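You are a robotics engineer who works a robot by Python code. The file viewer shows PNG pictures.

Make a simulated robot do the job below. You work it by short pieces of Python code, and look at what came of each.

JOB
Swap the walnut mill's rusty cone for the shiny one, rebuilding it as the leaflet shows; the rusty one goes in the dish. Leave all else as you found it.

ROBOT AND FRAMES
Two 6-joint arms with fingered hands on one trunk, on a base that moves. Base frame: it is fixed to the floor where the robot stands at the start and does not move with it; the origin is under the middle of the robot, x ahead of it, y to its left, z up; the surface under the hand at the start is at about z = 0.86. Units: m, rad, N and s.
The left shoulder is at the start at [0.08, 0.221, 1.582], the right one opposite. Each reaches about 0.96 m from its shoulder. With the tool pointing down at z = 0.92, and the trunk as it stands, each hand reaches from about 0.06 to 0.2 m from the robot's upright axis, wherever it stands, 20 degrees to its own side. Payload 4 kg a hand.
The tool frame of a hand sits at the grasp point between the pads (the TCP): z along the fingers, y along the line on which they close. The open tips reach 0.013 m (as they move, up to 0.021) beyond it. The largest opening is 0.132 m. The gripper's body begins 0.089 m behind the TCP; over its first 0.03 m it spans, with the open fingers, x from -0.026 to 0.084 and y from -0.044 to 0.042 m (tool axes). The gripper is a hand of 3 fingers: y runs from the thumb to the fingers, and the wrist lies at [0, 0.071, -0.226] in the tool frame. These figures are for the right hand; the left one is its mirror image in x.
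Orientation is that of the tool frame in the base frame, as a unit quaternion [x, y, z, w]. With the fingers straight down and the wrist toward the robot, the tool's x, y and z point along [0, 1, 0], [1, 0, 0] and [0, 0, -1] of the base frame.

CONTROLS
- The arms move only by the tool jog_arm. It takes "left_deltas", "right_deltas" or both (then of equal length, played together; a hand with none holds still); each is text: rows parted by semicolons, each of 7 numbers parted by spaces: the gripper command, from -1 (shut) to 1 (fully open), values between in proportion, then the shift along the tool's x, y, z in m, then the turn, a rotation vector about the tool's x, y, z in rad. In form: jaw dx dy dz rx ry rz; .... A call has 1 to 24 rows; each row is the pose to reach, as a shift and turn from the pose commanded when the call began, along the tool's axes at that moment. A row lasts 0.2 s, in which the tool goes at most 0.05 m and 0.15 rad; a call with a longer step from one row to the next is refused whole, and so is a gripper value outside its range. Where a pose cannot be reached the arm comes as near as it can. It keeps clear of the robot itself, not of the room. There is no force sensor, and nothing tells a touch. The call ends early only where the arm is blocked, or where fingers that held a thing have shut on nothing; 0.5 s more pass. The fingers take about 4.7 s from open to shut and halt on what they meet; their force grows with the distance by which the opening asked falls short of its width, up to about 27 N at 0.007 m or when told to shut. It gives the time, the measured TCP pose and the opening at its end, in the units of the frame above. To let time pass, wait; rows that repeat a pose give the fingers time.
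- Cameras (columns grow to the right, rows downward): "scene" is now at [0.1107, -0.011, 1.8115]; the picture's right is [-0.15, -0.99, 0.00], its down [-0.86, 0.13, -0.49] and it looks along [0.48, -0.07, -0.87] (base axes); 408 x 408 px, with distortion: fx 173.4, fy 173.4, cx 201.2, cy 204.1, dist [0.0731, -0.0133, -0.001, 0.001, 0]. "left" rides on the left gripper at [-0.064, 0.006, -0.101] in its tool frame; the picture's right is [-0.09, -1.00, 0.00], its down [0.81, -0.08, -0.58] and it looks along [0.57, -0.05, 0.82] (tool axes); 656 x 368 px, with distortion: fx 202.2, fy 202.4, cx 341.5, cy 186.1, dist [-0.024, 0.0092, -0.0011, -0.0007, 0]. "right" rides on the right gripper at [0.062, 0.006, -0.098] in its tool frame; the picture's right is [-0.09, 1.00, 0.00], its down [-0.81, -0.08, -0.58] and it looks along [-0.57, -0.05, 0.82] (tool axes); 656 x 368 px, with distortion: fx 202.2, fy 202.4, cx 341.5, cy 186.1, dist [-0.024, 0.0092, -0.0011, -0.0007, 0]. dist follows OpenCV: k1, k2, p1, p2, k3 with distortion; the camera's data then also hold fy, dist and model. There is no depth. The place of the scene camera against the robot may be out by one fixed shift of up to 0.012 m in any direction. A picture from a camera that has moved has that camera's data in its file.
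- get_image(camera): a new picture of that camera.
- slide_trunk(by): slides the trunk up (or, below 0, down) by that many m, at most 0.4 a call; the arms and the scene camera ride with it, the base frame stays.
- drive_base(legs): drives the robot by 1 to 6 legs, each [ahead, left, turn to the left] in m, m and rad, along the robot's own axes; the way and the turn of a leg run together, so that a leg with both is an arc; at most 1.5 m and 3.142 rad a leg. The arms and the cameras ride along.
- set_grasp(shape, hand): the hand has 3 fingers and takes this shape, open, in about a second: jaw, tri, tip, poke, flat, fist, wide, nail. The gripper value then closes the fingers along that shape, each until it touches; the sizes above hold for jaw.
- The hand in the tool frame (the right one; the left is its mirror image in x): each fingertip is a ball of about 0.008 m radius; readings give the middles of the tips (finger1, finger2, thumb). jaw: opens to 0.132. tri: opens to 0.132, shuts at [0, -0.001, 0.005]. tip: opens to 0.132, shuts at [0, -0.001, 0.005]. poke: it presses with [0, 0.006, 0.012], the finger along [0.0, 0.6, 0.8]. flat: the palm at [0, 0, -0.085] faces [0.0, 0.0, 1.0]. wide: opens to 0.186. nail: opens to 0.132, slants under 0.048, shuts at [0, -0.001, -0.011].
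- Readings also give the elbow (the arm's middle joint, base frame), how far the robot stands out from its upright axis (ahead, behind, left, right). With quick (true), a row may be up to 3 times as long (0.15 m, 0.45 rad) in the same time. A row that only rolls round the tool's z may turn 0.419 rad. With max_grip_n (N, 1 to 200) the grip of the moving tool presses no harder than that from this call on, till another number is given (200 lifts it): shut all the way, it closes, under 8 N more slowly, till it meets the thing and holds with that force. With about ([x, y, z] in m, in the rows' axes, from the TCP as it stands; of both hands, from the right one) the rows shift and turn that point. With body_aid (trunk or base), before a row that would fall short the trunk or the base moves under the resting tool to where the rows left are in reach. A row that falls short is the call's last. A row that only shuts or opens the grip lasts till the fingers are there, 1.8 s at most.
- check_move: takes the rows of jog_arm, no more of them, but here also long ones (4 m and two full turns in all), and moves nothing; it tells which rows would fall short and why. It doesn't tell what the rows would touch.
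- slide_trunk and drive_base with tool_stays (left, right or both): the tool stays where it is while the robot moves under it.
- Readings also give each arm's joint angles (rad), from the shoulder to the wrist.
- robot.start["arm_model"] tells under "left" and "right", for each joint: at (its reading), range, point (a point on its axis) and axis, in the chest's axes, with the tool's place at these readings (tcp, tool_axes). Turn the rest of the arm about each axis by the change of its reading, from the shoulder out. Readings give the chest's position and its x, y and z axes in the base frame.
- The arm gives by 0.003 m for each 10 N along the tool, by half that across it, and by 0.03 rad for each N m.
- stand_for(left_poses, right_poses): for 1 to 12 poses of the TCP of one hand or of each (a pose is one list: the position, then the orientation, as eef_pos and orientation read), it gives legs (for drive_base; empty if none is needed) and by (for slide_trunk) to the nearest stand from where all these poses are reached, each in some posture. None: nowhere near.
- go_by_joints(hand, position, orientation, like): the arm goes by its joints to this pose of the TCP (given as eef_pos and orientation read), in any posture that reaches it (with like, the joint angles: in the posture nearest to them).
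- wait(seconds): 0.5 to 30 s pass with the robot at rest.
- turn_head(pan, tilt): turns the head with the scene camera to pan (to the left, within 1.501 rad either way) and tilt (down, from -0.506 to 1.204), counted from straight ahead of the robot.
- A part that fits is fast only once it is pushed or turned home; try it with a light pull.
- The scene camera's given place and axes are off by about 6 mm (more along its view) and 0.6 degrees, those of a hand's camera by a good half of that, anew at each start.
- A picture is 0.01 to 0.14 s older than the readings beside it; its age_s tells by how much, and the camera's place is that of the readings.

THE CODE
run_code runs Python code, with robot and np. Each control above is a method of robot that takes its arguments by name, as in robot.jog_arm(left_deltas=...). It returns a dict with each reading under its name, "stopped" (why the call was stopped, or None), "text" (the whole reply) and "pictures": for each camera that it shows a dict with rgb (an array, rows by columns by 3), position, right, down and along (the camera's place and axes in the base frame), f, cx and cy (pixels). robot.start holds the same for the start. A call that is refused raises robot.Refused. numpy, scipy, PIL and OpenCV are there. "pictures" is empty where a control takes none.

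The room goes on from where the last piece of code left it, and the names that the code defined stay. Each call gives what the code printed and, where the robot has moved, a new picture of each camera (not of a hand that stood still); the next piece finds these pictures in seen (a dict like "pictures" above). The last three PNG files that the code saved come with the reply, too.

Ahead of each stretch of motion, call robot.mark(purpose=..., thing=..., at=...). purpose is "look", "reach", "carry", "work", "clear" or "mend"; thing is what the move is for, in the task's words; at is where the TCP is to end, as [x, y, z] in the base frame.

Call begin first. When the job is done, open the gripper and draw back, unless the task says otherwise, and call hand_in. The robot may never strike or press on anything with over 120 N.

Request:
begin()

```text
The code runs in /workdir/runs/start0.
t: 0.0
left_eef_pos: [0.7286, 0.2214, 1.0505]
left_orientation: [0.685, 0.685, 0.175, 0.175]
left_grip_width: 0.1318
left_shape: jaw
left_fingertips: [[-0.0118, 0.0736, 0.0048], [0.0117, 0.0741, 0.0049], [-0.0004, -0.0748, 0.0043]]
left_joint angles: [0.0, 0.639, 0.0, 0.99, 0.0, -1.826, 0.0]
left_elbow: [0.3368, 0.2221, 1.3043]
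right_eef_pos: [0.6333, -0.2497, 1.005]
right_orientation: [0.707, 0.707, -0.001, -0.001]
right_grip_width: 0.1321
right_shape: jaw
right_fingertips: [[0.0123, 0.074, 0.0045], [-0.0114, 0.0737, 0.0054], [-0.0001, -0.075, 0.004]]
right_joint angles: [0.047, 0.812, 0.0, 0.52, -0.033, -2.026, -0.051]
right_elbow: [0.3774, -0.2368, 1.3501]
trunk travel left (down, up): [-0.834, 0.006]
robot x, y, heading: [-0.0012, -0.002, -0.001]
stands out: [0.807, 0.29, 0.292, 0.296]
chest position: [0.0058, 0.0, 1.5816]
chest axes: [[1.0, 0.0, -0.0038], [0.0, 1.0, 0.0001], [0.0038, -0.0001, 1.0]]
head pan, tilt: [-0.147, 1.059]
at 0 s; pictures: scene, right, left
```

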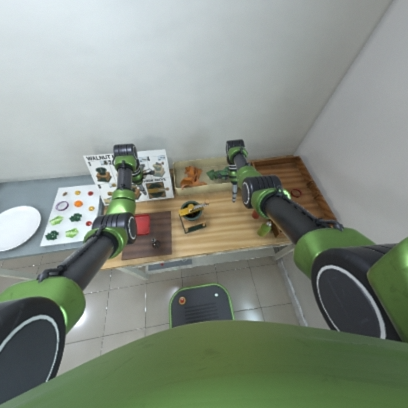

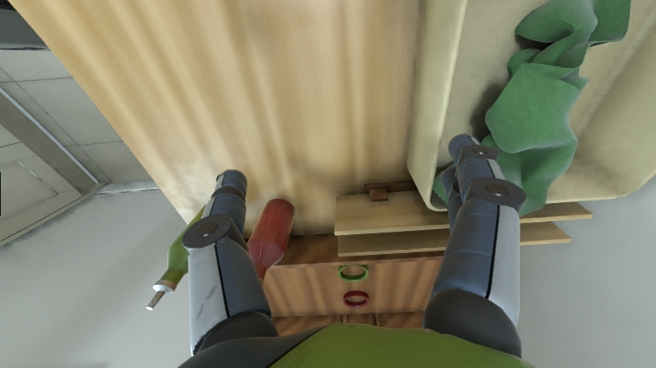

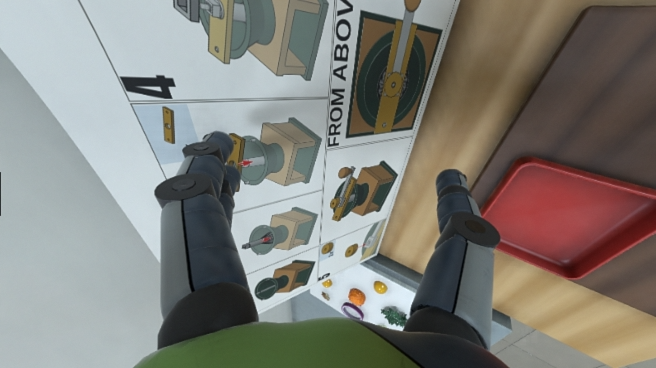

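```python
from PIL import Image
import cv2
print(robot.start.keys())
P=robot.start['pictures']
for k,v in P.items():
    print(k,{a:b for a,b in v.items() if a!='rgb'})
def save(im,name,box=None,s=1):
    if isinstance(im,dict): im=im['rgb']
    im=np.asarray(im)
    if box: im=im[box[1]:box[3],box[0]:box[2]]
    im=cv2.resize(im,None,fx=s,fy=s,interpolation=cv2.INTER_CUBIC)
    Image.fromarray(im).save(name)
save(P['scene'],'a.png',(70,130,270,280),6)
save(np.rot90(P['left']['rgb'],-1),'b.png',None,2)
print(robot.start['arm_model'])
```

```text
dict_keys(['stopped', 'text', 't', 'left_eef_pos', 'left_orientation', 'left_grip_width', 'left_shape', 'left_fingertips', 'left_joint angles', 'left_elbow', 'right_eef_pos', 'right_orientation', 'right_grip_width', 'right_shape', 'right_fingertips', 'right_joint angles', 'right_elbow', 'trunk travel left (down, up)', 'robot x, y, heading', 'stands out', 'chest position', 'chest axes', 'head pan, tilt', 'pictures', 'arm_model'])
scene {'position': array([ 0.1107, -0.011 ,  1.8115]), 'right': array([-1.455e-01, -9.894e-01,  5.000e-04]), 'down': array([-0.8644,  0.1269, -0.4866]), 'along': array([ 0.4814, -0.0712, -0.8736]), 'f': 173.4, 'cx': 201.2, 'cy': 204.1, 'fy': 173.4, 'dist': array([ 0.0731, -0.0133, -0.001 ,  0.001 ,  0.    ]), 'model': 'radial', 'age_s': 0.033}
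right {'position': array([ 0.6393, -0.1875,  1.1032]), 'right': array([ 0.9958, -0.0913, -0.0013]), 'down': array([-0.0738, -0.8137,  0.5767]), 'along': array([-0.0537, -0.5741, -0.817 ]), 'f': 202.2, 'cx': 341.5, 'cy': 186.1, 'fy': 202.4, 'dist': array([-0.024 ,  0.0092, -0.0011, -0.0007,  0.    ]), 'model': 'radial', 'age_s': 0.041}
left {'position': array([0.6868, 0.1573, 1.1438]), 'right': array([-0.8746, -0.0923, -0.4758]), 'down': array([-0.3411,  0.8147,  0.469 ]), 'along': array([ 0.3443,  0.5725, -0.7441]), 'f': 202.2, 'cx': 341.5, 'cy': 186.1, 'fy': 202.4, 'dist': array([-0.024 ,  0.0092, -0.0011, -0.0007,  0.    ]), 'model': 'radial', 'age_s': 0.05}
{'left': {'at': [0.0, 0.63949, 0.0, 0.98978, 0.0, -1.82474, 0.0], 'range': [[-1.8675, 1.8675], [-1.15192, 2.16421], [0.0, 0.0], [0.03491, 2.56563], [-2.86234, 2.86234], [-2.00713, 2.00713], [-3.00197, 3.00197]], 'point': [[0.0736, 0.221, 0.104], [0.074, 0.221, 0.0004], [0.1415, 0.221, -0.0896], [0.3293, 0.2209, -0.2769], [0.4409, 0.2209, -0.308], [0.673, 0.2209, -0.2935], [0.6597, 0.2209, -0.3622]], 'axis': [[-0.0038, 0.0001, 1.0], [-0.0001, -1.0, 0.0001], [0.0, 0.0, 0.0], [-0.0001, -1.0, 0.0001], [-0.9981, 0.0, -0.0622], [0.0, -1.0, 0.0], [0.1905, 0.0, 0.9817]], 'slides': [False, False, False, False, False, False, False], 'tcp': [0.7206, 0.2209, -0.5251], 'tool_axes': [[0.0001, 1.0, 0.0], [0.8745, -0.0001, 0.4851], [0.4851, -0.0001, -0.8745]]}, 'right': {'at': [0.0466, 0.81088, 0.0, 0.52011, -0.03334, -2.02598, -0.05044], 'range': [[-1.8675, 1.8675], [-1.15192, 2.16421], [0.0, 0.0], [0.03491, 2.56563], [-2.86234, 2.86234], [-2.00713, 2.00713], [-3.00197, 3.00197]], 'point': [[0.0736, -0.2207, 0.1041], [0.074, -0.2207, 0.0004], [0.1558, -0.2245, -0.0767], [0.3726, -0.2346, -0.2292], [0.47, -0.2391, -0.2917], [0.6959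, -0.2497, -0.3461], [0.6512, -0.2497, -0.4]], 'axis': [[0.0038, -0.0001, -1.0], [-0.0466, -0.9989, -0.0001], [0.0, 0.0, 0.0], [-0.0466, -0.9989, -0.0001], [0.9712, -0.0453, -0.2338], [-0.0388, -0.9987, 0.0322], [-0.6381, -0.0001, -0.77]], 'slides': [False, False, False, False, False, False, False], 'tcp': [0.6265, -0.2497, -0.5721], 'tool_axes': [[0.0, 1.0, -0.0001], [1.0, 0.0, 0.0062], [0.0062, -0.0001, -1.0]]}}
at 0 s; pictures: a.png, b.png
```

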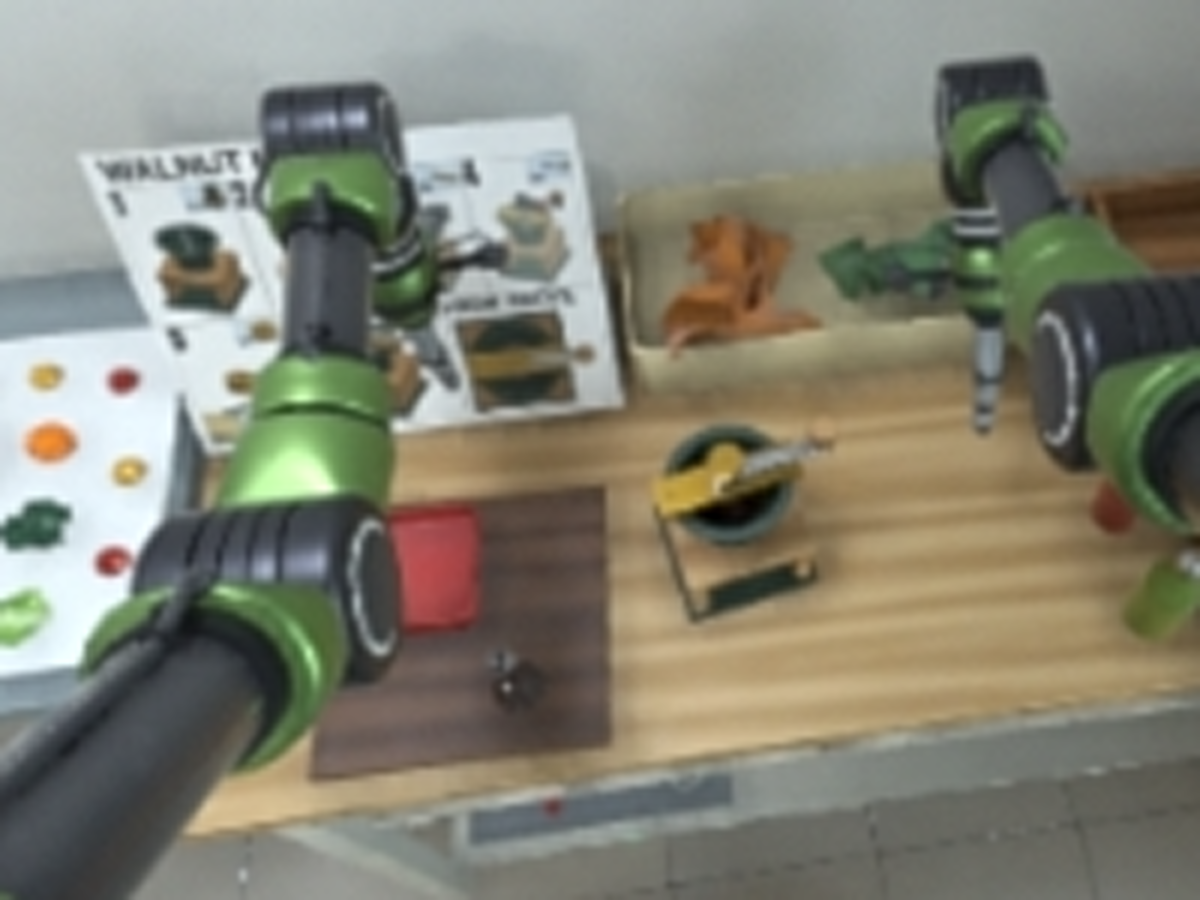

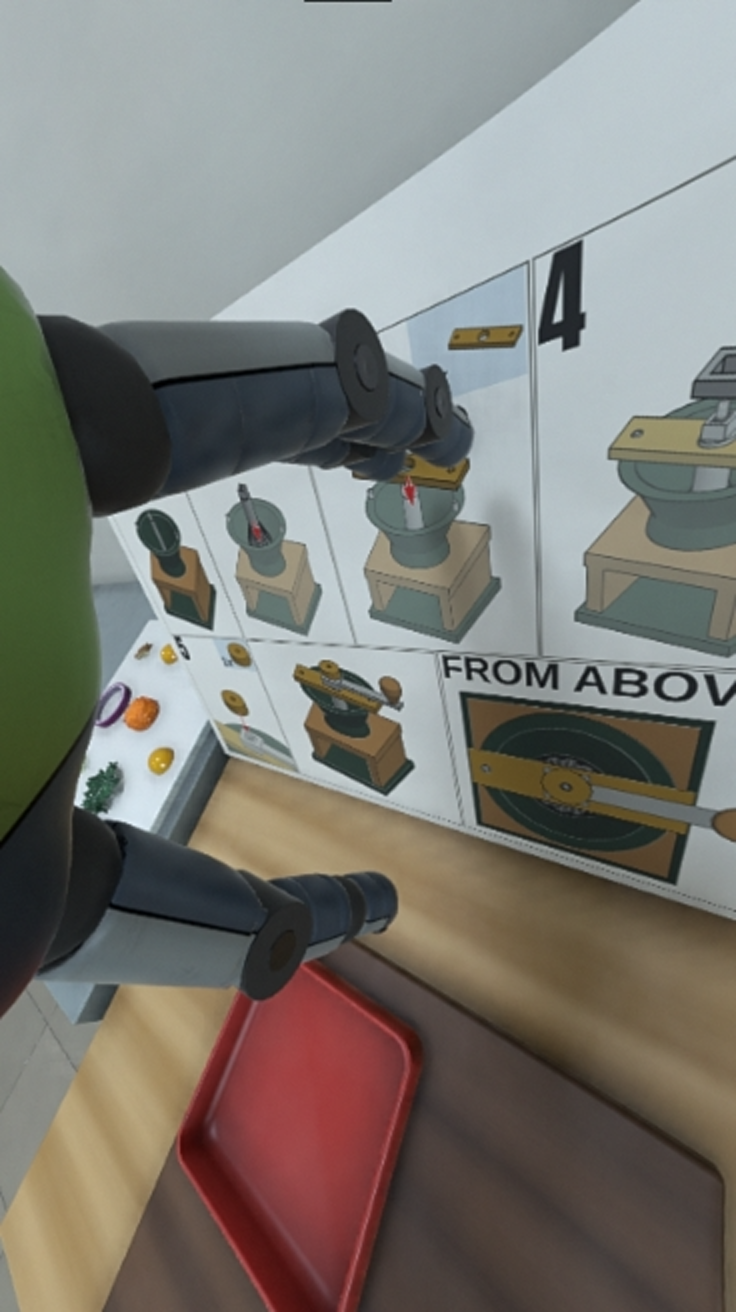

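```python
from scipy.spatial.transform import Rotation as Rot, Slerp
from scipy.optimize import least_squares
np.set_printoptions(precision=4,suppress=True)
def K(c): return np.array([[c['f'],0,c['cx']],[0,c['fy'],c['cy']],[0,0,1.]])
def Rc(c):
    M=np.array([c['right'],c['down'],c['along']]).T
    u,s,vt=np.linalg.svd(M); return u@vt
def ray(c,uv):
    p=cv2.undistortPointsIter(np.array(uv,float).reshape(-1,1,2),K(c),np.array(c['dist']),None,None,(3,50,1e-9)).reshape(-1,2)
    d=np.c_[p,np.ones(len(p))]@Rc(c).T
    d/=np.linalg.norm(d,axis=1)[:,None]
    return d[0] if np.ndim(uv)==1 else d
def onz(c,uv,z):
    d=ray(c,uv); o=np.array(c['position'])
    if d.ndim==1: return o+d*(z-o[2])/d[2]
    return o+d*((z-o[2])/d[:,2])[:,None]
def proj(c,X):
    X=np.array(X,float); Y=(X.reshape(-1,3)-c['position'])@Rc(c)
    x=Y[:,0]/Y[:,2]; y=Y[:,1]/Y[:,2]; k1,k2,p1,p2,k3=c['dist']; r=x*x+y*y
    g=1+k1*r+k2*r*r+k3*r**3
    u=(x*g+2*p1*x*y+p2*(r+2*x*x))*c['f']+c['cx']; v=(y*g+p1*(r+2*y*y)+2*p2*x*y)*c['fy']+c['cy']
    o=np.c_[u,v]; o[Y[:,2]<=0]=-1e4
    return o[0] if X.ndim==1 else o
def tri(obs):
    A=np.zeros((3,3));b=np.zeros(3)
    for c,uv in obs:
        d=ray(c,uv);M=np.eye(3)-np.outer(d,d);A+=M;b+=M@c['position']
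    X=np.linalg.solve(A,b)
    return X,[np.round(proj(c,X)-uv,1) for c,uv in obs]
def rect(c,o,ex,ey,w,h,res):
    i,j=np.meshgrid(np.arange(int(w/res)),np.arange(int(h/res)))
    X=np.array(o)+i.reshape(-1,1)*res*np.array(ex)+j.reshape(-1,1)*res*np.array(ey)
    uv=proj(c,X).astype(np.float32)
    return cv2.remap(np.asarray(c['rgb']),uv[:,0].reshape(i.shape),uv[:,1].reshape(i.shape),cv2.INTER_CUBIC)
def shot(cam,n=4):
    ps=[robot.get_image(camera=cam)['pictures'][cam] for _ in range(n)]
    c=dict(ps[-1]); c['rgb']=np.mean([p['rgb'] for p in ps],0).round().astype(np.uint8); return c
S0=shot('scene',8); L0=shot('left'); R0=shot('right')
f=lambda x,y:(70+(x+.5)/6-.5,130+(y+.5)/6-.5)
for n,p,z in [('mat far right',(605,487),.86),('mat near right',(610,745),.86),('mat near left',(312,778),.86),('cone',(518,685),.865),('mill base nl',(695,620),.865),('mill base nr',(818,578),.865),('leaf br',(622,405),.86),('leaf bl',(210,455),.86),('dish fr',(478,505),.88),('dish nr',(478,628),.88),('edge',(700,765),.86),('edge',(1100,700),.86),('nut',(725,460),1.02)]:
    print(n,onz(S0,f(*p),z))
save(S0,'a.png',(140,180,230,260),12)
```

```text
mat far right [0.6162 0.1052 0.86  ]
mat near right [0.3556 0.1156 0.86  ]
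mat near left [0.3676 0.3734 0.86  ]
cone [0.4212 0.1949 0.865 ]
mill base nl [0.459  0.0284 0.865 ]
mill base nr [ 0.4841 -0.0942  0.865 ]
leaf br [0.712  0.0813 0.86  ]
leaf bl [0.7116 0.4994 0.86  ]
dish fr [0.6038 0.2275 0.88  ]
dish nr [0.4758 0.2273 0.88  ]
edge [0.3262 0.0376 0.86  ]
edge [ 0.332  -0.3304  0.86  ]
nut [ 0.5423 -0.0183  1.02  ]
at 0 s; pictures: a.png
```

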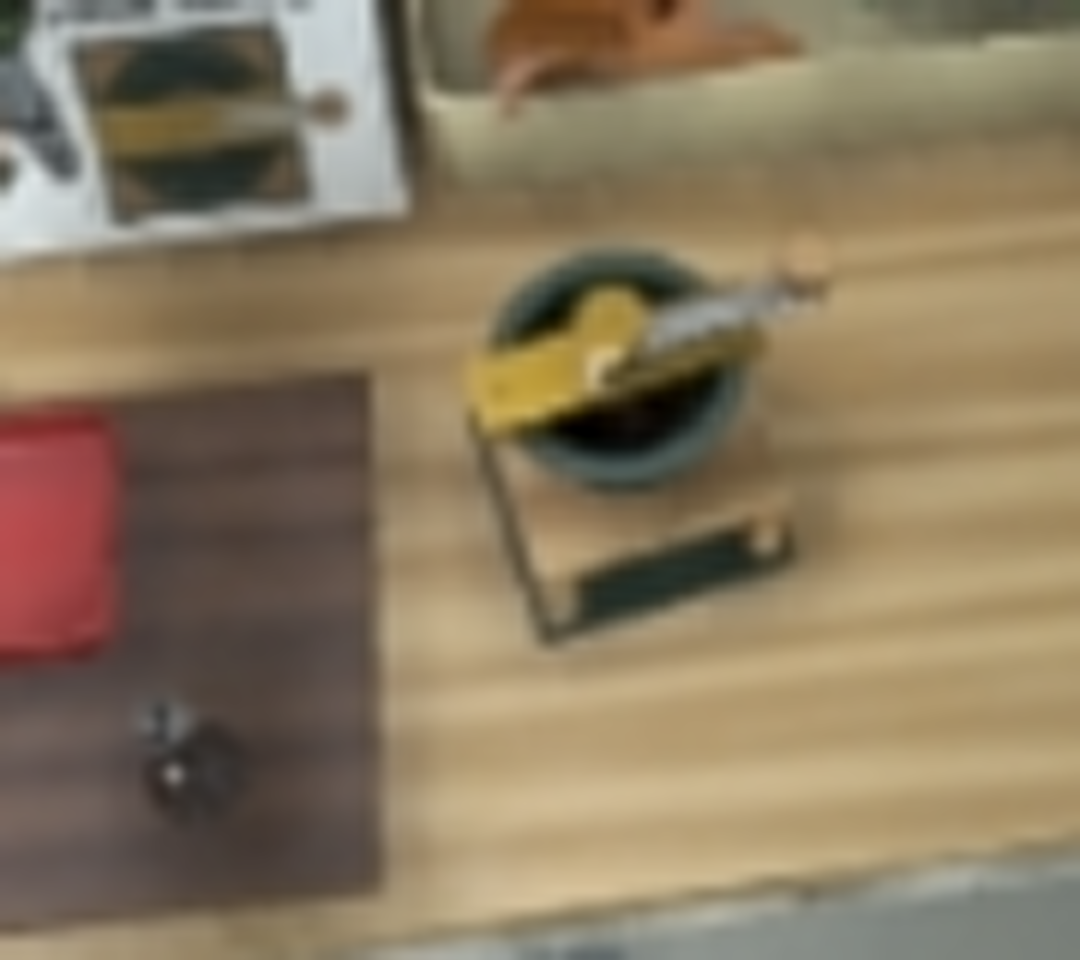

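```python
for p,y in [((572,115),.0813),((80,155),.4994)]:
    d=ray(S0,f(*p)); print(S0['position']+d*(y-S0['position'][1])/d[1])
AM=robot.start['arm_model']
ST={'r':robot.start}
def fk_chest(h,q,allp=False):
    m=AM[h]; R=np.eye(3); t=np.zeros(3); pts=[]
    for i in range(7):
        a=np.array(m['axis'][i]); p=np.array(m['point'][i]); pts.append(R@p+t)
        if np.linalg.norm(a)<.5: continue
        Ri=Rot.from_rotvec(a/np.linalg.norm(a)*(q[i]-m['at'][i])).as_matrix()
        t=R@(p-Ri@p)+t; R=R@Ri
    o=(R@np.array(m['tcp'])+t, R@np.array(m['tool_axes']).T)
    return o+(np.array(pts),) if allp else o
def chest():
    r=ST['r']; return np.array(r['chest position']),np.array(r['chest axes']).T
def fk(h,q,dc=(0,0,0)):
    c,C=chest(); p,R,pts=fk_chest(h,q,True); return C@p+c+dc,C@R,pts@C.T+c+dc
def ik(h,p,R,q0=None,dc=(0,0,0)):
    q0=np.array(ST['r'][h+'_joint angles'] if q0 is None else q0,float); idx=[0,1,3,4,5,6]
    rg=np.array(AM[h]['range'])[idx]
    def e(x):
        q=np.zeros(7);q[idx]=x;pp,RR,_=fk(h,q,np.array(dc))
        return np.r_[pp-p,.3*Rot.from_matrix(RR@R.T).as_rotvec()]
    s=least_squares(e,np.clip(q0[idx],rg[:,0]+1e-3,rg[:,1]-1e-3),bounds=(rg[:,0],rg[:,1]))
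    q=np.zeros(7);q[idx]=s.x; return q,np.linalg.norm(s.fun)
RD=np.array([[0,1,0],[1,0,0],[0,0,-1.]]).T
def Rz(a): return Rot.from_euler('z',a,degrees=True).as_matrix()
def Rx(a): return Rot.from_euler('x',a,degrees=True).as_matrix()
def Ry(a): return Rot.from_euler('y',a,degrees=True).as_matrix()
def down(yaw): return Rz(yaw)@RD
for h in ['left','right']:
    print(h,fk(h,robot.start[h+'_joint angles'])[0])
    for p in [(0.53,-0.02,1.03),(0.53,-0.02,1.15),(.42,.195,.96),(.45,-.2 if h=='right' else .28,.87)]:
        print(p)
        for yaw in range(-180,180,30):
            best=min([ik(h,np.array(p),down(yaw),[0,.5,0,1,0,-1.5,s]) for s in(-2,0,2)],key=lambda x:x[1])
            print('  ',yaw,np.round(best[0],2),round(best[1],4))
```

```text
[0.883  0.0813 1.1026]
[0.8668 0.4994 1.1207]
left [0.7239 0.221  1.0535]
(0.53, -0.02, 1.03)
   -180 [-0.57  0.19  0.    1.6  -0.38 -1.19 -2.54] 0.0
   -150 [-0.62  0.26  0.    1.49 -0.63 -1.45 -2.02] 0.0
   -120 [-0.63  0.36  0.    1.35 -0.71 -1.75 -1.58] 0.0
   -90 [-0.6   0.47  0.    1.18  2.52  2.01  2.01] 0.0021
   -60 [-0.55  0.76  0.    0.6  -0.35 -2.01 -0.55] 0.0429
   -30 [-0.5   0.9   0.    0.33 -0.02 -2.01 -0.03] 0.0422
   0 [-0.44  0.8   0.    0.53  0.31 -2.01  0.48] 0.0436
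   30 [-0.39  0.49  0.    1.14  0.6  -2.01  1.07] 0.0098
   60 [-0.35  0.38  0.    1.33  0.71 -1.78  1.53] 0.0
   90 [-0.36  0.27  0.    1.48  0.65 -1.49  1.97] 0.0
   120 [-0.41  0.19  0.    1.59  0.42 -1.22  2.47] 0.0
   150 [-0.45  0.16  0.    1.63  0.11 -1.09  3.  ] 0.0195
(0.53, -0.02, 1.15)
   -180 [-0.57  0.27  0.    1.84 -0.35 -1.5  -2.66] 0.0
   -150 [-0.62  0.34  0.    1.75 -0.63 -1.71 -2.21] 0.0
   -120 [-0.63  0.43  0.    1.61 -0.77 -1.99 -1.81] 0.0
   -90 [-0.57  0.47  0.    1.41 -0.71 -2.01 -1.35] 0.0761
   -60 [-0.55  1.2   0.    0.03 -0.34 -2.01 -0.52] 0.0874
   -30 [-0.49  1.19  0.    0.03 -0.02 -2.01 -0.03] 0.0868
   0 [-0.44  1.2   0.    0.03  0.3  -2.01  0.47] 0.0866
   30 [-0.42  0.49  0.    1.37  0.68 -2.01  1.29] 0.0856
   60 [-0.36  0.44  0.    1.59  0.78 -2.01  1.76] 0.0041
   90 [-0.36  0.35  0.    1.73  0.66 -1.75  2.16] 0.0
   120 [-0.41  0.28  0.    1.83  0.39 -1.52  2.61] 0.0
   150 [-0.45  0.24  0.    1.88  0.1  -1.42  3.  ] 0.0278
(0.42, 0.195, 0.96)
   -180 [-0.11 -0.29  0.    1.9  -0.09 -0.91 -3.  ] 0.0023
   -150 [-0.22 -0.25  0.    1.87 -0.5  -1.11 -2.29] 0.0
   -120 [-0.28 -0.17  0.    1.79 -0.68 -1.45 -1.79] 0.0
   -90 [-0.28 -0.07  0.    1.7  -0.69 -1.79 -1.39] 0.0
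   -60 [-0.21 -0.    0.    1.6  -0.56 -2.01 -0.98] 0.0147
   -30 [-0.12  0.    0.    1.51 -0.29 -2.01 -0.49] 0.062
   0 [-0.07  0.01  0.    1.47  0.05 -2.01  0.09] 0.0758
   30 [-0.01  0.    0.    1.53  0.38 -2.01  0.65] 0.0511
   60 [ 0.09 -0.01  0.    1.63  0.61 -1.99  1.1 ] 0.0
   90 [ 0.13 -0.1   0.    1.73  0.7  -1.7   1.51] 0.0
   120 [ 0.12 -0.2   0.    1.82  0.65 -1.35  1.92] 0.0
   150 [ 0.03 -0.27  0.    1.88  0.41 -1.03  2.48] 0.0
(0.45, 0.28, 0.87)
   -180 [ 0.19 -0.16  0.    1.51  0.2  -0.68  2.84] 0.0
   -150 [ 0.08 -0.14  0.    1.5  -0.42 -0.75 -2.48] 0.0
   -120 [-0.01 -0.08  0.    1.44 -0.69 -1.08 -1.84] 0.0
   -90 [-0.03  0.02  0.    1.33 -0.71 -1.42 -1.4 ] 0.0
   -60 [-0.01  0.12  0.    1.21 -0.59 -1.7  -1.01] 0.0
   -30 [ 0.05  0.2   0.    1.11 -0.38 -1.9  -0.59] 0.0
   0 [ 0.13  0.24  0.    1.05 -0.09 -1.98 -0.14] 0.0
   30 [ 0.22  0.23  0.    1.06  0.21 -1.96  0.32] 0.0
   60 [ 0.29  0.17  0.    1.14  0.48 -1.83  0.76] 0.0
   90 [ 0.34  0.08  0.    1.26  0.65 -1.6   1.17] 0.0
   120 [ 0.34 -0.02  0.    1.38  0.72 -1.29  1.57] 0.0
   150 [ 0.3  -0.11  0.    1.47  0.62 -0.94  2.05] 0.0
right [ 0.6307 -0.2498  1.0077]
(0.53, -0.02, 1.03)
   -180 [-0.49  0.13  0.    1.67 -0.33 -1.18 -2.63] 0.0
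   -150 [-0.4   0.12  0.    1.69  0.09 -1.11  3.  ] 0.0015
   -120 [-0.32  0.16  0.    1.64  0.46 -1.27  2.4 ] 0.0
   -90 [-0.28  0.24  0.    1.53  0.67 -1.54  1.91] 0.0
   -60 [-0.28  0.34  0.    1.38  0.7  -1.84  1.48] 0.0
   -30 [-0.33  0.45  0.    1.17  0.57 -2.01  1.02] 0.0264
   0 [-0.37  0.82  0.    0.45  0.26 -2.01  0.4 ] 0.0565
   30 [-0.43  0.9   0.    0.31 -0.06 -2.01 -0.1 ] 0.0549
   60 [-0.48  0.64  0.    0.79 -0.4  -2.01 -0.66] 0.0535
   90 [-0.54  0.4   0.    1.29 -0.65 -2.01 -1.22] 0.0001
   120 [-0.56  0.3   0.    1.44 -0.71 -1.73 -1.65] 0.0
   150 [-0.55  0.2   0.    1.58 -0.61 -1.43 -2.09] 0.0
(0.53, -0.02, 1.15)
   -180 [-0.49  0.22  0.    1.91 -0.31 -1.5  -2.73] 0.0
   -150 [-0.39  0.21  0.    1.93  0.1  -1.45  3.  ] 0.0094
   -120 [-0.32  0.24  0.    1.88  0.44 -1.57  2.55] 0.0
   -90 [-0.28  0.32  0.    1.78  0.69 -1.8   2.12] 0.0
   -60 [-0.29  0.39  0.    1.64  0.78 -2.01  1.71] 0.0217
   -30 [-0.36  0.41  0.    1.46  0.67 -2.01  1.24] 0.1027
   0 [-0.38  1.18  0.    0.03  0.26 -2.01  0.41] 0.1003
   30 [-0.43  1.17  0.    0.03 -0.07 -2.01 -0.1 ] 0.1008
   60 [-0.49  1.19  0.    0.03 -0.37 -2.01 -0.59] 0.1021
   90 [-0.51  0.4   0.    1.54 -0.73 -2.01 -1.44] 0.0714
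   120 [-0.56  0.37  0.    1.69 -0.77 -1.97 -1.88] 0.0
   150 [-0.55  0.29  0.    1.82 -0.6  -1.7  -2.28] 0.0
(0.42, 0.195, 0.96)
   -180 [-1.    0.32  0.    1.2  -0.62 -1.18 -2.  ] 0.0
   -150 [-0.94  0.25  0.    1.31 -0.33 -0.93 -2.62] 0.0
   -120 [-0.86  0.24  0.    1.32  0.16 -0.88  2.9 ] 0.0
   -90 [-0.79  0.29  0.    1.25  0.54 -1.07  2.21] 0.0
   -60 [-0.76  0.39  0.    1.1   0.69 -1.36  1.7 ] 0.0
   -30 [-0.76  0.53  0.    0.89  0.67 -1.63  1.25] 0.0
   0 [-0.79  0.68  0.    0.62  0.49 -1.8   0.78] 0.0
   30 [-0.84  0.89  0.    0.21  0.21 -1.77  0.29] 0.001
   60 [-0.9   0.89  0.    0.21 -0.09 -1.79 -0.13] 0.0031
   90 [-0.96  0.74  0.    0.5  -0.39 -1.83 -0.6 ] 0.0
   120 [-1.    0.58  0.    0.79  2.53  1.71  2.07] 0.0
   150 [-1.02  0.44  0.    1.03  2.44  1.47  1.61] 0.0
(0.45, -0.2, 0.87)
   -180 [-0.08 -0.17  0.    1.53 -0.1  -0.66 -3.  ] 0.003
   -150 [ 0.05 -0.15  0.    1.5   0.5  -0.81  2.32] 0.0
   -120 [ 0.12 -0.07  0.    1.43  0.7  -1.15  1.74] 0.0
   -90 [ 0.13  0.03  0.    1.32 -2.45  1.49 -1.82] 0.0
   -60 [ 0.1   0.13  0.    1.2   0.56 -1.75  0.93] 0.0
   -30 [ 0.03  0.2   0.    1.11  0.33 -1.93  0.51] 0.0
   0 [-0.05  0.23  0.    1.06  0.03 -1.99  0.05] 0.0
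   30 [-0.13  0.21  0.    1.09 -0.27 -1.95 -0.41] 0.0
   60 [-0.2   0.14  0.    1.18 -0.52 -1.8  -0.84] 0.0
   90 [-0.24  0.05  0.    1.3   2.47  1.55  1.9 ] 0.0
   120 [-0.24 -0.05  0.    1.41 -0.72 -1.23 -1.65] 0.0
   150 [-0.18 -0.13  0.    1.49 -0.57 -0.87 -2.17] 0.0
at 0 s; pictures: none, as the robot has not moved
```

```python
up=np.array([.875-.712,0,1.11-.86]);Lh=np.linalg.norm(up);up/=Lh
o=np.array([.712,.52,.86])+up*(Lh+.02)
Image.fromarray(rect(L0,o,[0,-1,0],-up,.46,.34,.0004)).save('a.png')
Image.fromarray(rect(S0,o,[0,-1,0],-up,.46,.34,.0004)).save('b.png')
save(np.rot90(L0['rgb'][140:320,230:420],-1),'c.png',None,6)
```

```text
at 0 s; pictures: a.png, b.png, c.png
```

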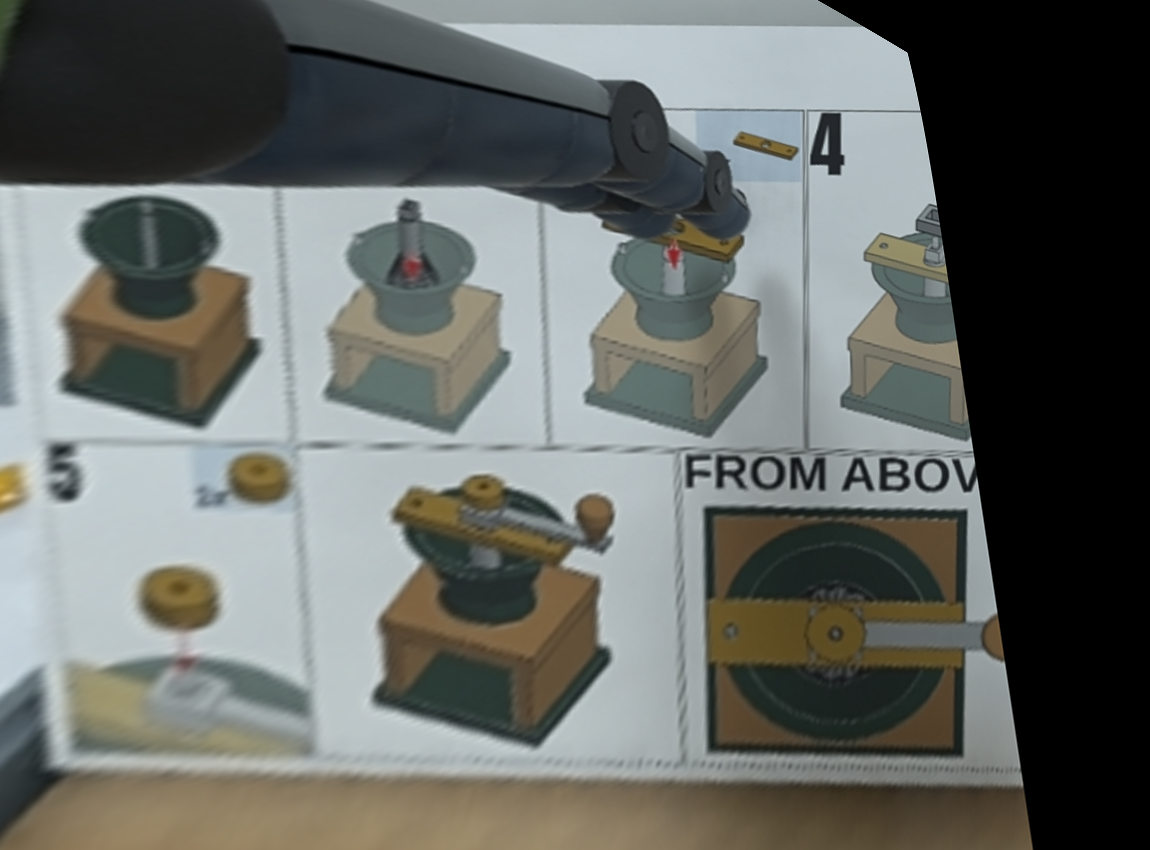

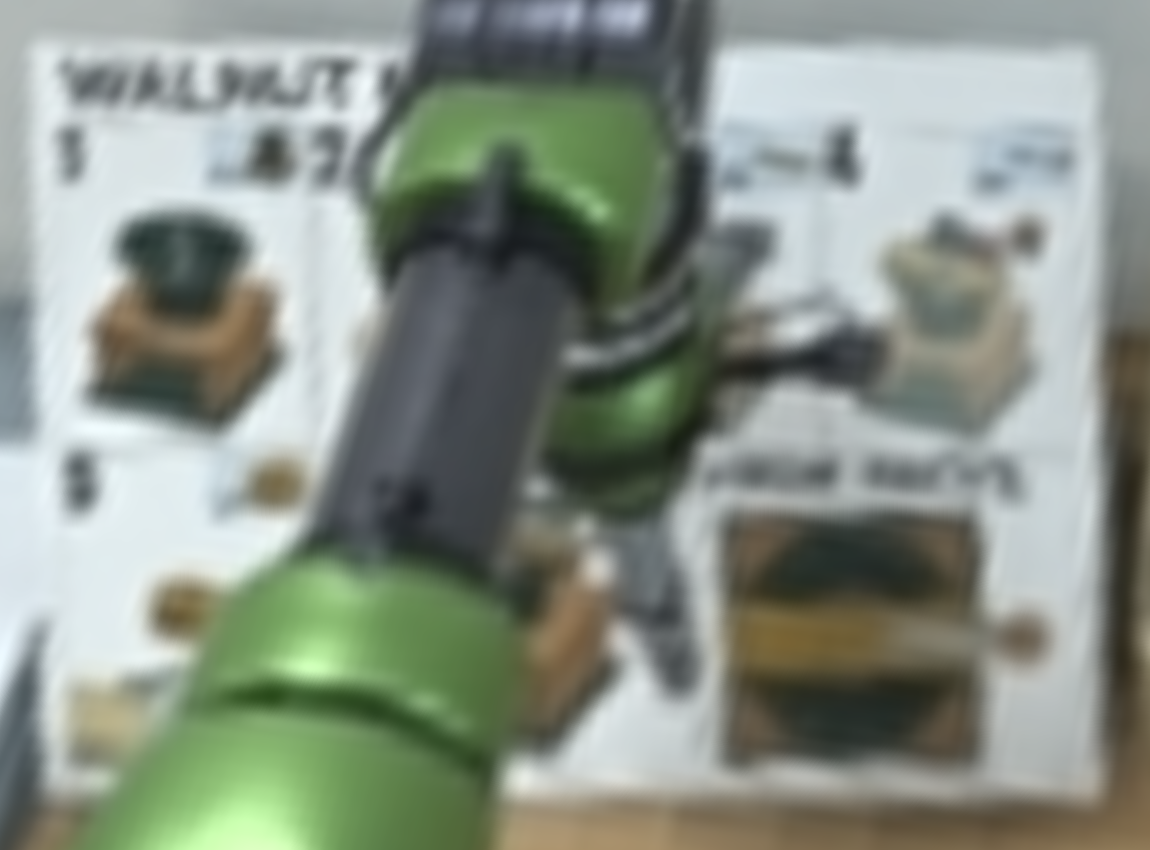

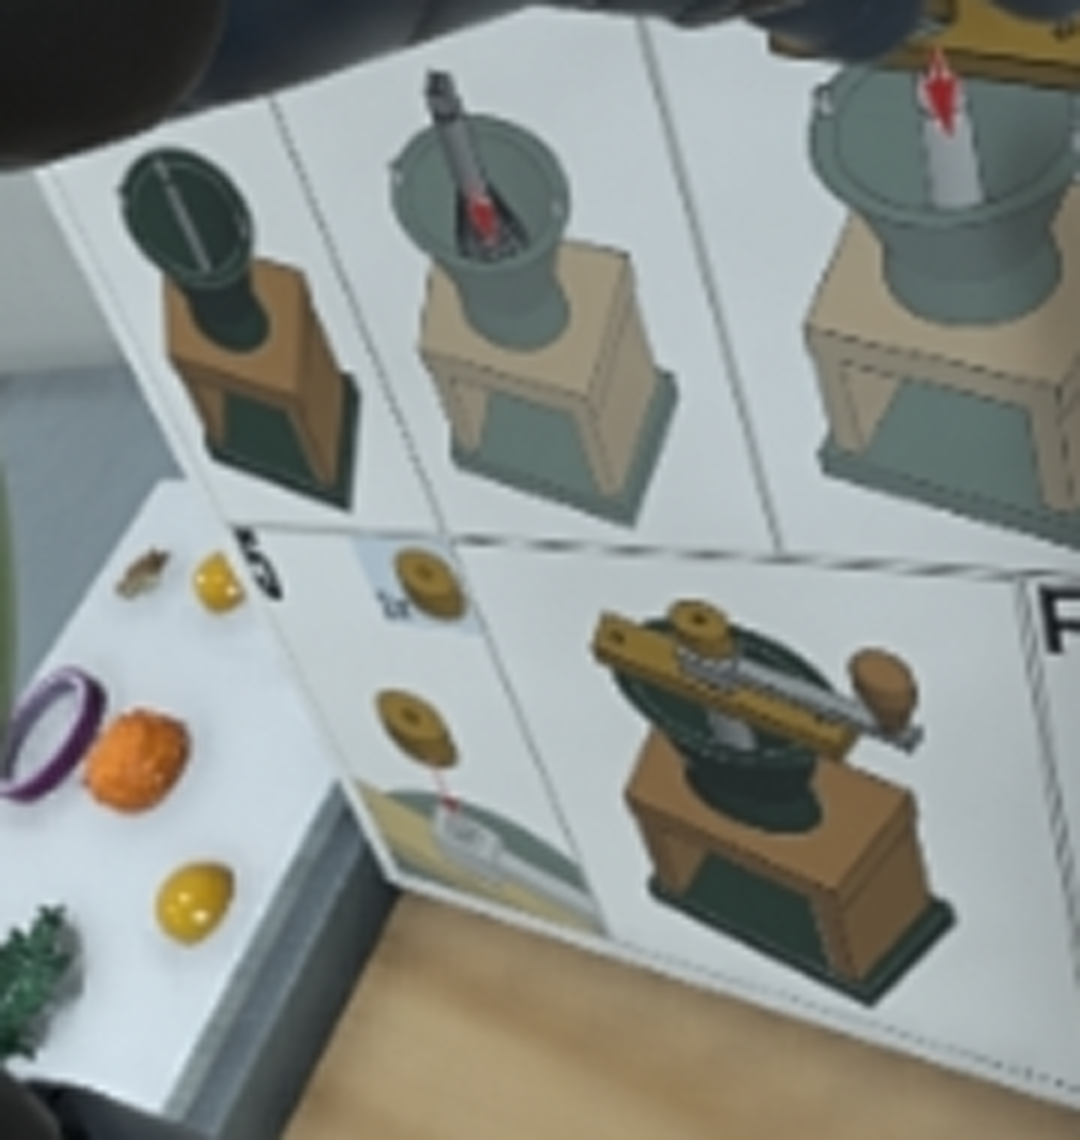

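```python
MILL=np.array([.535,-.02])
CAML=np.array([-0.064,0.006,-0.101]); CAMR=np.array([0.062,0.006,-0.098])
def left_view(az,dist,z,tilt):
    R=down(az+90)@Ry(tilt)
    c=np.r_[MILL+dist*np.array([np.cos(np.radians(az)),np.sin(np.radians(az))]),z]
    return c-R@CAML,R
pL,RL=left_view(50,.225,1.10,20)
print(pL,RL[:,2]); qL,e=ik('left',pL,RL,[0,.5,0,1,0,-1.5,2.4]);print(qL,e)
pR,RR=np.array([.53,-.11,1.12]),down(180)
qR,e=ik('right',pR,RR,[0,.5,0,1,0,-1.5,-2.4]);print(qR,e)
for h,q1 in(('left',qL),('right',qR)):
    q0=np.array(ST['r'][h+'_joint angles'])
    for s in np.linspace(0,1,11):
        p,R,pts=fk(h,q0+(q1-q0)*s)
        print(h,round(s,1),p.round(3),'z',R[:,2].round(2),'f',(p+R@[0,.083,.01]).round(3),'t',(p+R@[0,-.083,.01]).round(3),'w',pts[5].round(3))
# tub rim corner / bottles
save(R0,'a.png',None,2); save(S0,'b.png',(160,130,340,260),6)
```

```text
[0.6234 0.076  1.027 ] [-0.2198 -0.262  -0.9397]
[-0.0748  0.4492  0.      1.1698  0.6736 -1.2304  2.5428] 5.341503377166028e-12
[-0.284   0.1067  0.      1.9706 -0.1838 -1.4019 -2.8905] 3.292825388218279e-11
left 0.0 [0.724 0.221 1.053] z [ 0.48 -0.   -0.88] f [0.802 0.221 1.085] t [0.656 0.221 1.005] w [0.678 0.221 1.285]
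left 0.1 [0.729 0.223 1.051] z [ 0.51  0.1  -0.85] f [0.803 0.242 1.086] t [0.666 0.206 0.999] w [0.672 0.216 1.28 ]
left 0.2 [0.729 0.225 1.047] z [ 0.5   0.19 -0.84] f [0.794 0.262 1.083] t [0.673 0.191 0.995] w [0.667 0.212 1.275]
left 0.3 [0.723 0.223 1.043] z [ 0.46  0.26 -0.85] f [0.776 0.278 1.077] t [0.679 0.174 0.992] w [0.661 0.208 1.27 ]
left 0.4 [0.712 0.218 1.036] z [ 0.38  0.31 -0.87] f [0.75  0.286 1.066] t [0.682 0.156 0.99 ] w [0.655 0.204 1.265]
left 0.5 [0.698 0.208 1.03 ] z [ 0.28  0.32 -0.9 ] f [0.719 0.286 1.052] t [0.684 0.137 0.989] w [0.65  0.2   1.261]
left 0.6 [0.682 0.192 1.023] z [ 0.17  0.28 -0.94] f [0.683 0.274 1.037] t [0.684 0.115 0.99 ] w [0.644 0.196 1.256]
left 0.7 [0.665 0.17  1.018] z [ 0.05  0.2  -0.98] f [0.647 0.252 1.024] t [0.684 0.093 0.992] w [0.638 0.192 1.252]
left 0.8 [0.649 0.143 1.016] z [-0.06  0.08 -1.  ] f [0.613 0.218 1.014] t [0.684 0.069 0.998] w [0.631 0.188 1.247]
left 0.9 [0.634 0.111 1.019] z [-0.15 -0.08 -0.99] f [0.582 0.175 1.011] t [0.684 0.044 1.006] w [0.625 0.184 1.243]
left 1.0 [0.623 0.076 1.027] z [-0.22 -0.26 -0.94] f [0.558 0.127 1.018] t [0.685 0.02  1.018] w [0.619 0.181 1.239]
right 0.0 [ 0.631 -0.25   1.008] z [ 0.  0. -1.] f [ 0.714 -0.25   0.998] t [ 0.548 -0.25   0.997] w [ 0.701 -0.25   1.233]
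right 0.1 [ 0.65  -0.21   1.006] z [ 0.11  0.16 -0.98] f [ 0.73  -0.187  1.008] t [ 0.571 -0.229  0.983] w [ 0.692 -0.229  1.237]
right 0.2 [ 0.657 -0.172  1.011] z [ 0.16  0.32 -0.93] f [ 0.727 -0.128  1.027] t [ 0.591 -0.209  0.976] w [ 0.68  -0.209  1.243]
right 0.3 [ 0.654 -0.137  1.02 ] z [ 0.14  0.45 -0.88] f [ 0.705 -0.077  1.048] t [ 0.605 -0.188  0.975] w [ 0.664 -0.19   1.251]
right 0.4 [ 0.641 -0.109  1.032] z [ 0.08  0.53 -0.84] f [ 0.668 -0.038  1.067] t [ 0.615 -0.169  0.98 ] w [ 0.644 -0.172  1.26 ]
right 0.5 [ 0.621 -0.09   1.044] z [-0.    0.56 -0.83] f [ 0.62  -0.015  1.082] t [ 0.621 -0.153  0.989] w [ 0.62  -0.156  1.27 ]
right 0.6 [ 0.597 -0.079  1.055] z [-0.08  0.53 -0.85] f [ 0.57  -0.008  1.09 ] t [ 0.623 -0.139  1.003] w [ 0.594 -0.142  1.283]
right 0.7 [ 0.574 -0.077  1.066] z [-0.14  0.44 -0.88] f [ 0.523 -0.017  1.093] t [ 0.623 -0.128  1.021] w [ 0.564 -0.13   1.296]
right 0.8 [ 0.555 -0.083  1.079] z [-0.16  0.32 -0.94] f [ 0.485 -0.04   1.095] t [ 0.621 -0.12   1.045] w [ 0.531 -0.121  1.312]
right 0.9 [ 0.54  -0.095  1.096] z [-0.11  0.16 -0.98] f [ 0.459 -0.072  1.099] t [ 0.618 -0.114  1.074] w [ 0.496 -0.114  1.328]
right 1.0 [ 0.53 -0.11  1.12] z [ 0.  0. -1.] f [ 0.447 -0.11   1.11 ] t [ 0.613 -0.11   1.11 ] w [ 0.459 -0.11   1.346]
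at 0 s; pictures: a.png, b.png
```

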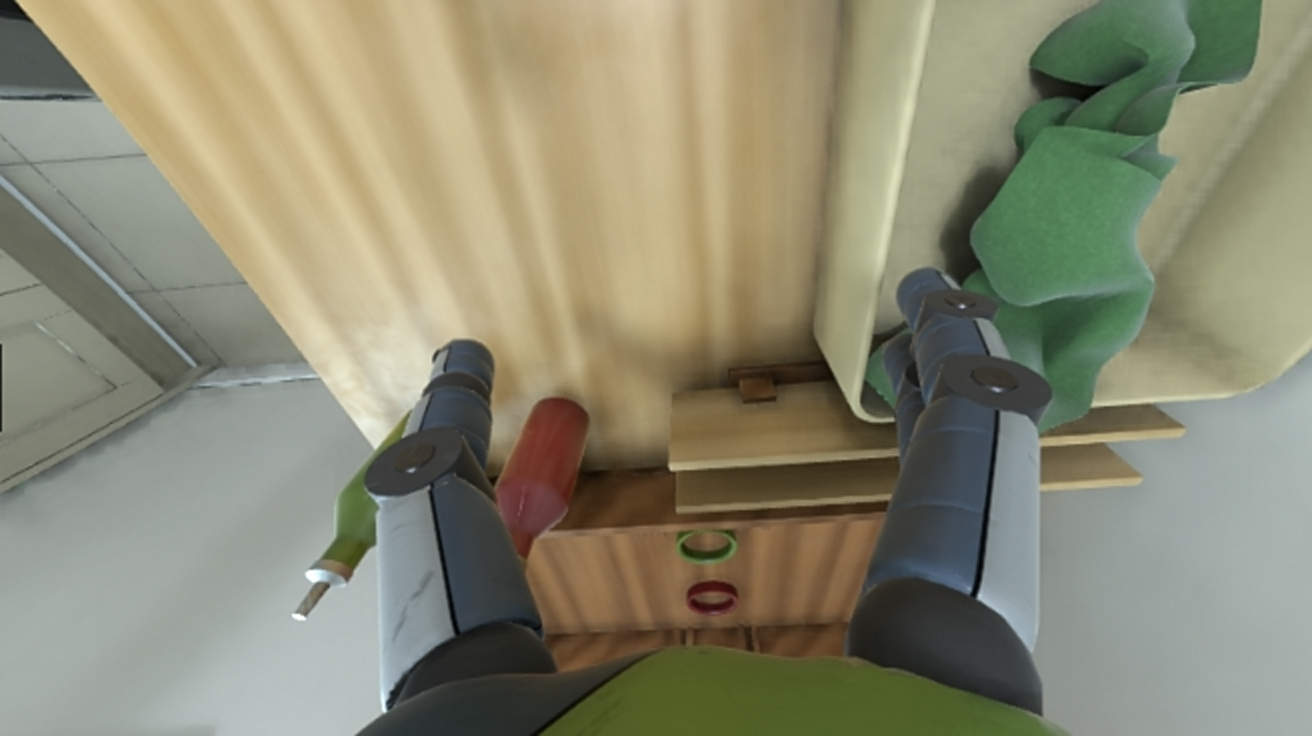

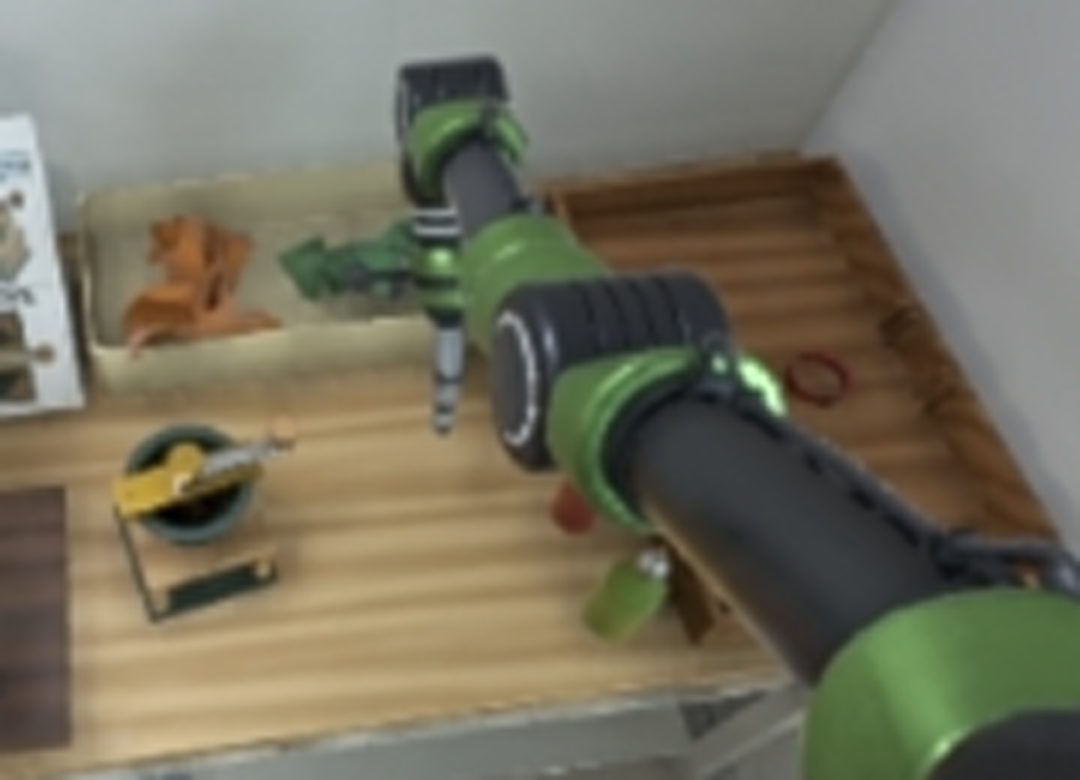

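```python
def meas(h,r=None):
    r=r or ST['r']; return np.array(r[h+'_eef_pos'],float),Rot.from_quat(r[h+'_orientation']).as_matrix()
CMD={h:[1.0,*meas(h)] for h in('left','right')}
def gw(w): return float(np.clip(2*w/.132-1,-1,1))
def rows(h,path):
    _,p0,R0_=CMD[h]
    return ';'.join(' '.join('%.5f'%v for v in [g,*(R0_.T@(p-p0)),*Rot.from_matrix(R0_.T@R).as_rotvec()]) for g,p,R in path)
def report(hs):
    r=ST['r']
    for h in hs:
        p,R=meas(h); print(h,'t',r['t'],'pos',p,'err mm',((p-CMD[h][1])*1e3).round(1),'rot err',Rot.from_matrix(R@CMD[h][2].T).as_rotvec().round(4),'w',r[h+'_grip_width'],'q',r[h+'_joint angles'])
    print('stopped',r['stopped'],'chest',r['chest position'],'base',r['robot x, y, heading'])
def play(left=None,right=None,check=False,**kw):
    P={h:list(p) for h,p in(('left',left),('right',right)) if p}
    n=max(len(p) for p in P.values())
    for h in P: P[h]+= [P[h][-1]]*(n-len(P[h]))
    if check:
        print(n,robot.check_move(**{h+'_deltas':rows(h,P[h] if n<=24 else P[h][(n-1)%2::2]) for h in P})['text']); return
    for i in range(0,n,24):
        r=robot.jog_arm(**{h+'_deltas':rows(h,P[h][i:i+24]) for h in P},**kw); ST['r']=r
        for h in P: CMD[h]=list(P[h][i:i+24][-1])
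        if r['stopped']: print('STOP',r['text']); break
    report(P); return r
def steps(h,path):
    a=[CMD[h]]+list(path)
    return max(np.linalg.norm(b[1]-c[1]) for b,c in zip(a,a[1:])),max(Rot.from_matrix(b[2]@c[2].T).magnitude() for b,c in zip(a,a[1:]))
def ease(n,k=2):
    v=np.minimum(1,np.minimum(np.arange(1,n+1),np.arange(n,0,-1))/(k+1.)); return np.cumsum(v)/v.sum()
def jpath(h,p1,R1,qs,n,g1=None,mid=None):
    g0,p0,R0_=CMD[h]; g1=g0 if g1 is None else g1
    q0=np.array(ST['r'][h+'_joint angles']); q1,e=ik(h,p1,R1,qs); assert e<1e-3
    e0=Rot.from_matrix(R0_@fk(h,q0)[1].T).as_rotvec(); out=[]
    mid=(p0+p1)/2 if mid is None else np.array(mid)
    for s in ease(n):
        R=(Rot.from_rotvec(e0*(1-s))*Rot.from_matrix(fk(h,q0+(q1-q0)*s)[1])).as_matrix()
        out.append((g0+(g1-g0)*s,(1-s)**2*p0+2*s*(1-s)*mid+s*s*p1,R))
    out[-1]=(g1,np.array(p1),R1); return out
pR,RR=np.array([.54,-.16,1.12]),down(160)
A=jpath('left',pL,RL,qL,24,mid=[.66,.19,1.07]); B=jpath('right',pR,RR,qR,24,g1=gw(.09),mid=[.64,-.18,1.08])
print(steps('left',A),steps('right',B)); play(A,B,check=True)
```

```text
(np.float64(0.011044038041828219), 0.1283340578626013) (np.float64(0.009509263755714167), 0.1365157121724263)
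24 right hand would fall short: row 2, 3, 4, 5, 6, 7, 8, 9, 10, 11, 12, 13, 14, 15, 16, 17, 18, 19, 20, 21, 22 (row 2: joint 5 at its end (1 is at the shoulder); short by 0.008 m and 0.105 rad; another posture of the arm reaches the last pose; with body_aid the robot looks for a place from which the rows are in reach)
left fingertips at the last pose, as now bent (base frame): [[0.571, 0.13, 1.02], [0.557, 0.113, 1.028], [0.678, 0.026, 1.025]]
right fingertips at the last pose, as now bent (base frame): [[0.464, -0.146, 1.116], [0.472, -0.123, 1.116], [0.608, -0.186, 1.117]]
at 0 s; pictures: scene
```

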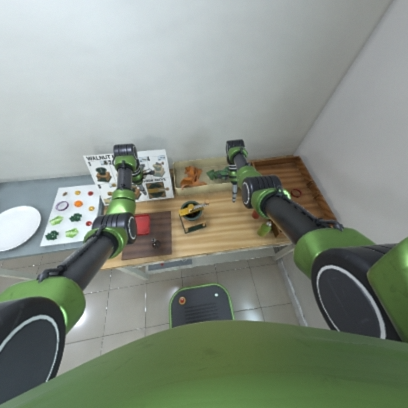

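```python
def jpath(h,p1,R1,qs,n,g1=None,mid=None,pw=1):
    g0,p0,R0_=CMD[h]; g1=g0 if g1 is None else g1
    q0=np.array(ST['r'][h+'_joint angles']); q1,e=ik(h,p1,R1,qs); assert e<1e-3
    e0=Rot.from_matrix(R0_@fk(h,q0)[1].T).as_rotvec(); out=[]
    mid=(p0+p1)/2 if mid is None else np.array(mid); q=q0.copy()
    for s in ease(n):
        p=(1-s)**2*p0+2*s*(1-s)*mid+s*s*p1
        q[4:]=q0[4:]+(q1-q0)[4:]*s; q[5]=q0[5]+(q1[5]-q0[5])*s**pw
        def e(x):
            qq=q.copy();qq[[0,1,3]]=x;return fk(h,qq)[0]-p
        q[[0,1,3]]=least_squares(e,q[[0,1,3]]).x
        R=(Rot.from_rotvec(e0*(1-s))*Rot.from_matrix(fk(h,q)[1])).as_matrix()
        out.append((g0+(g1-g0)*s,p,R))
    out[-1]=(g1,np.array(p1),R1); return out
def chk(left=None,right=None):
    for h,p in(('left',left),('right',right)):
        if p:
            n=len(p); k=1 if n<=24 else (2 if n<=48 else 3)
            print(h,n,np.round(steps(h,p),3),robot.check_move(**{h+'_deltas':rows(h,p[(n-1)%k::k])})['text'])
A=jpath('left',pL,RL,qL,24,mid=[.66,.19,1.06]); B=jpath('right',pR,RR,qR,24,g1=gw(.09),mid=[.66,-.18,1.07],pw=.55)
chk(A,B)
for g,p,R in B[::2]: print(p.round(3),(p+R@[0,.08,.01]).round(3),(p+R@[0,-.08,.01]).round(3))
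```

```text
left 24 [0.011 0.148] every row is in reach
left fingertips at the last pose, as now bent (base frame): [[0.571, 0.13, 1.02], [0.557, 0.113, 1.028], [0.678, 0.026, 1.025]]
right 24 [0.011 1.061] every row is in reach
right fingertips at the last pose, as now bent (base frame): [[0.464, -0.146, 1.116], [0.472, -0.123, 1.116], [0.608, -0.186, 1.117]]
[ 0.634 -0.248  1.007] [ 0.714 -0.245  0.996] [ 0.554 -0.25   0.998]
[ 0.637 -0.237  1.017] [ 0.715 -0.221  1.006] [ 0.558 -0.252  1.008]
[ 0.638 -0.226  1.028] [ 0.712 -0.193  1.021] [ 0.563 -0.254  1.016]
[ 0.637 -0.215  1.039] [ 0.702 -0.168  1.039] [ 0.569 -0.255  1.021]
[ 0.633 -0.206  1.05 ] [ 0.687 -0.146  1.057] [ 0.576 -0.256  1.026]
[ 0.627 -0.197  1.061] [ 0.667 -0.128  1.075] [ 0.582 -0.256  1.03 ]
[ 0.619 -0.188  1.071] [ 0.642 -0.114  1.093] [ 0.589 -0.253  1.034]
[ 0.608 -0.181  1.082] [ 0.612 -0.106  1.11 ] [ 0.594 -0.248  1.039]
[ 0.595 -0.175  1.092] [ 0.581 -0.103  1.126] [ 0.596 -0.239  1.043]
[ 0.579 -0.169  1.101] [ 0.548 -0.106  1.142] [ 0.594 -0.227  1.048]
[ 0.561 -0.164  1.111] [ 0.518 -0.115  1.158] [ 0.587 -0.213  1.052]
[ 0.544 -0.161  1.118] [ 0.495 -0.125  1.172] [ 0.575 -0.199  1.055]
at 0 s; pictures: scene
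```

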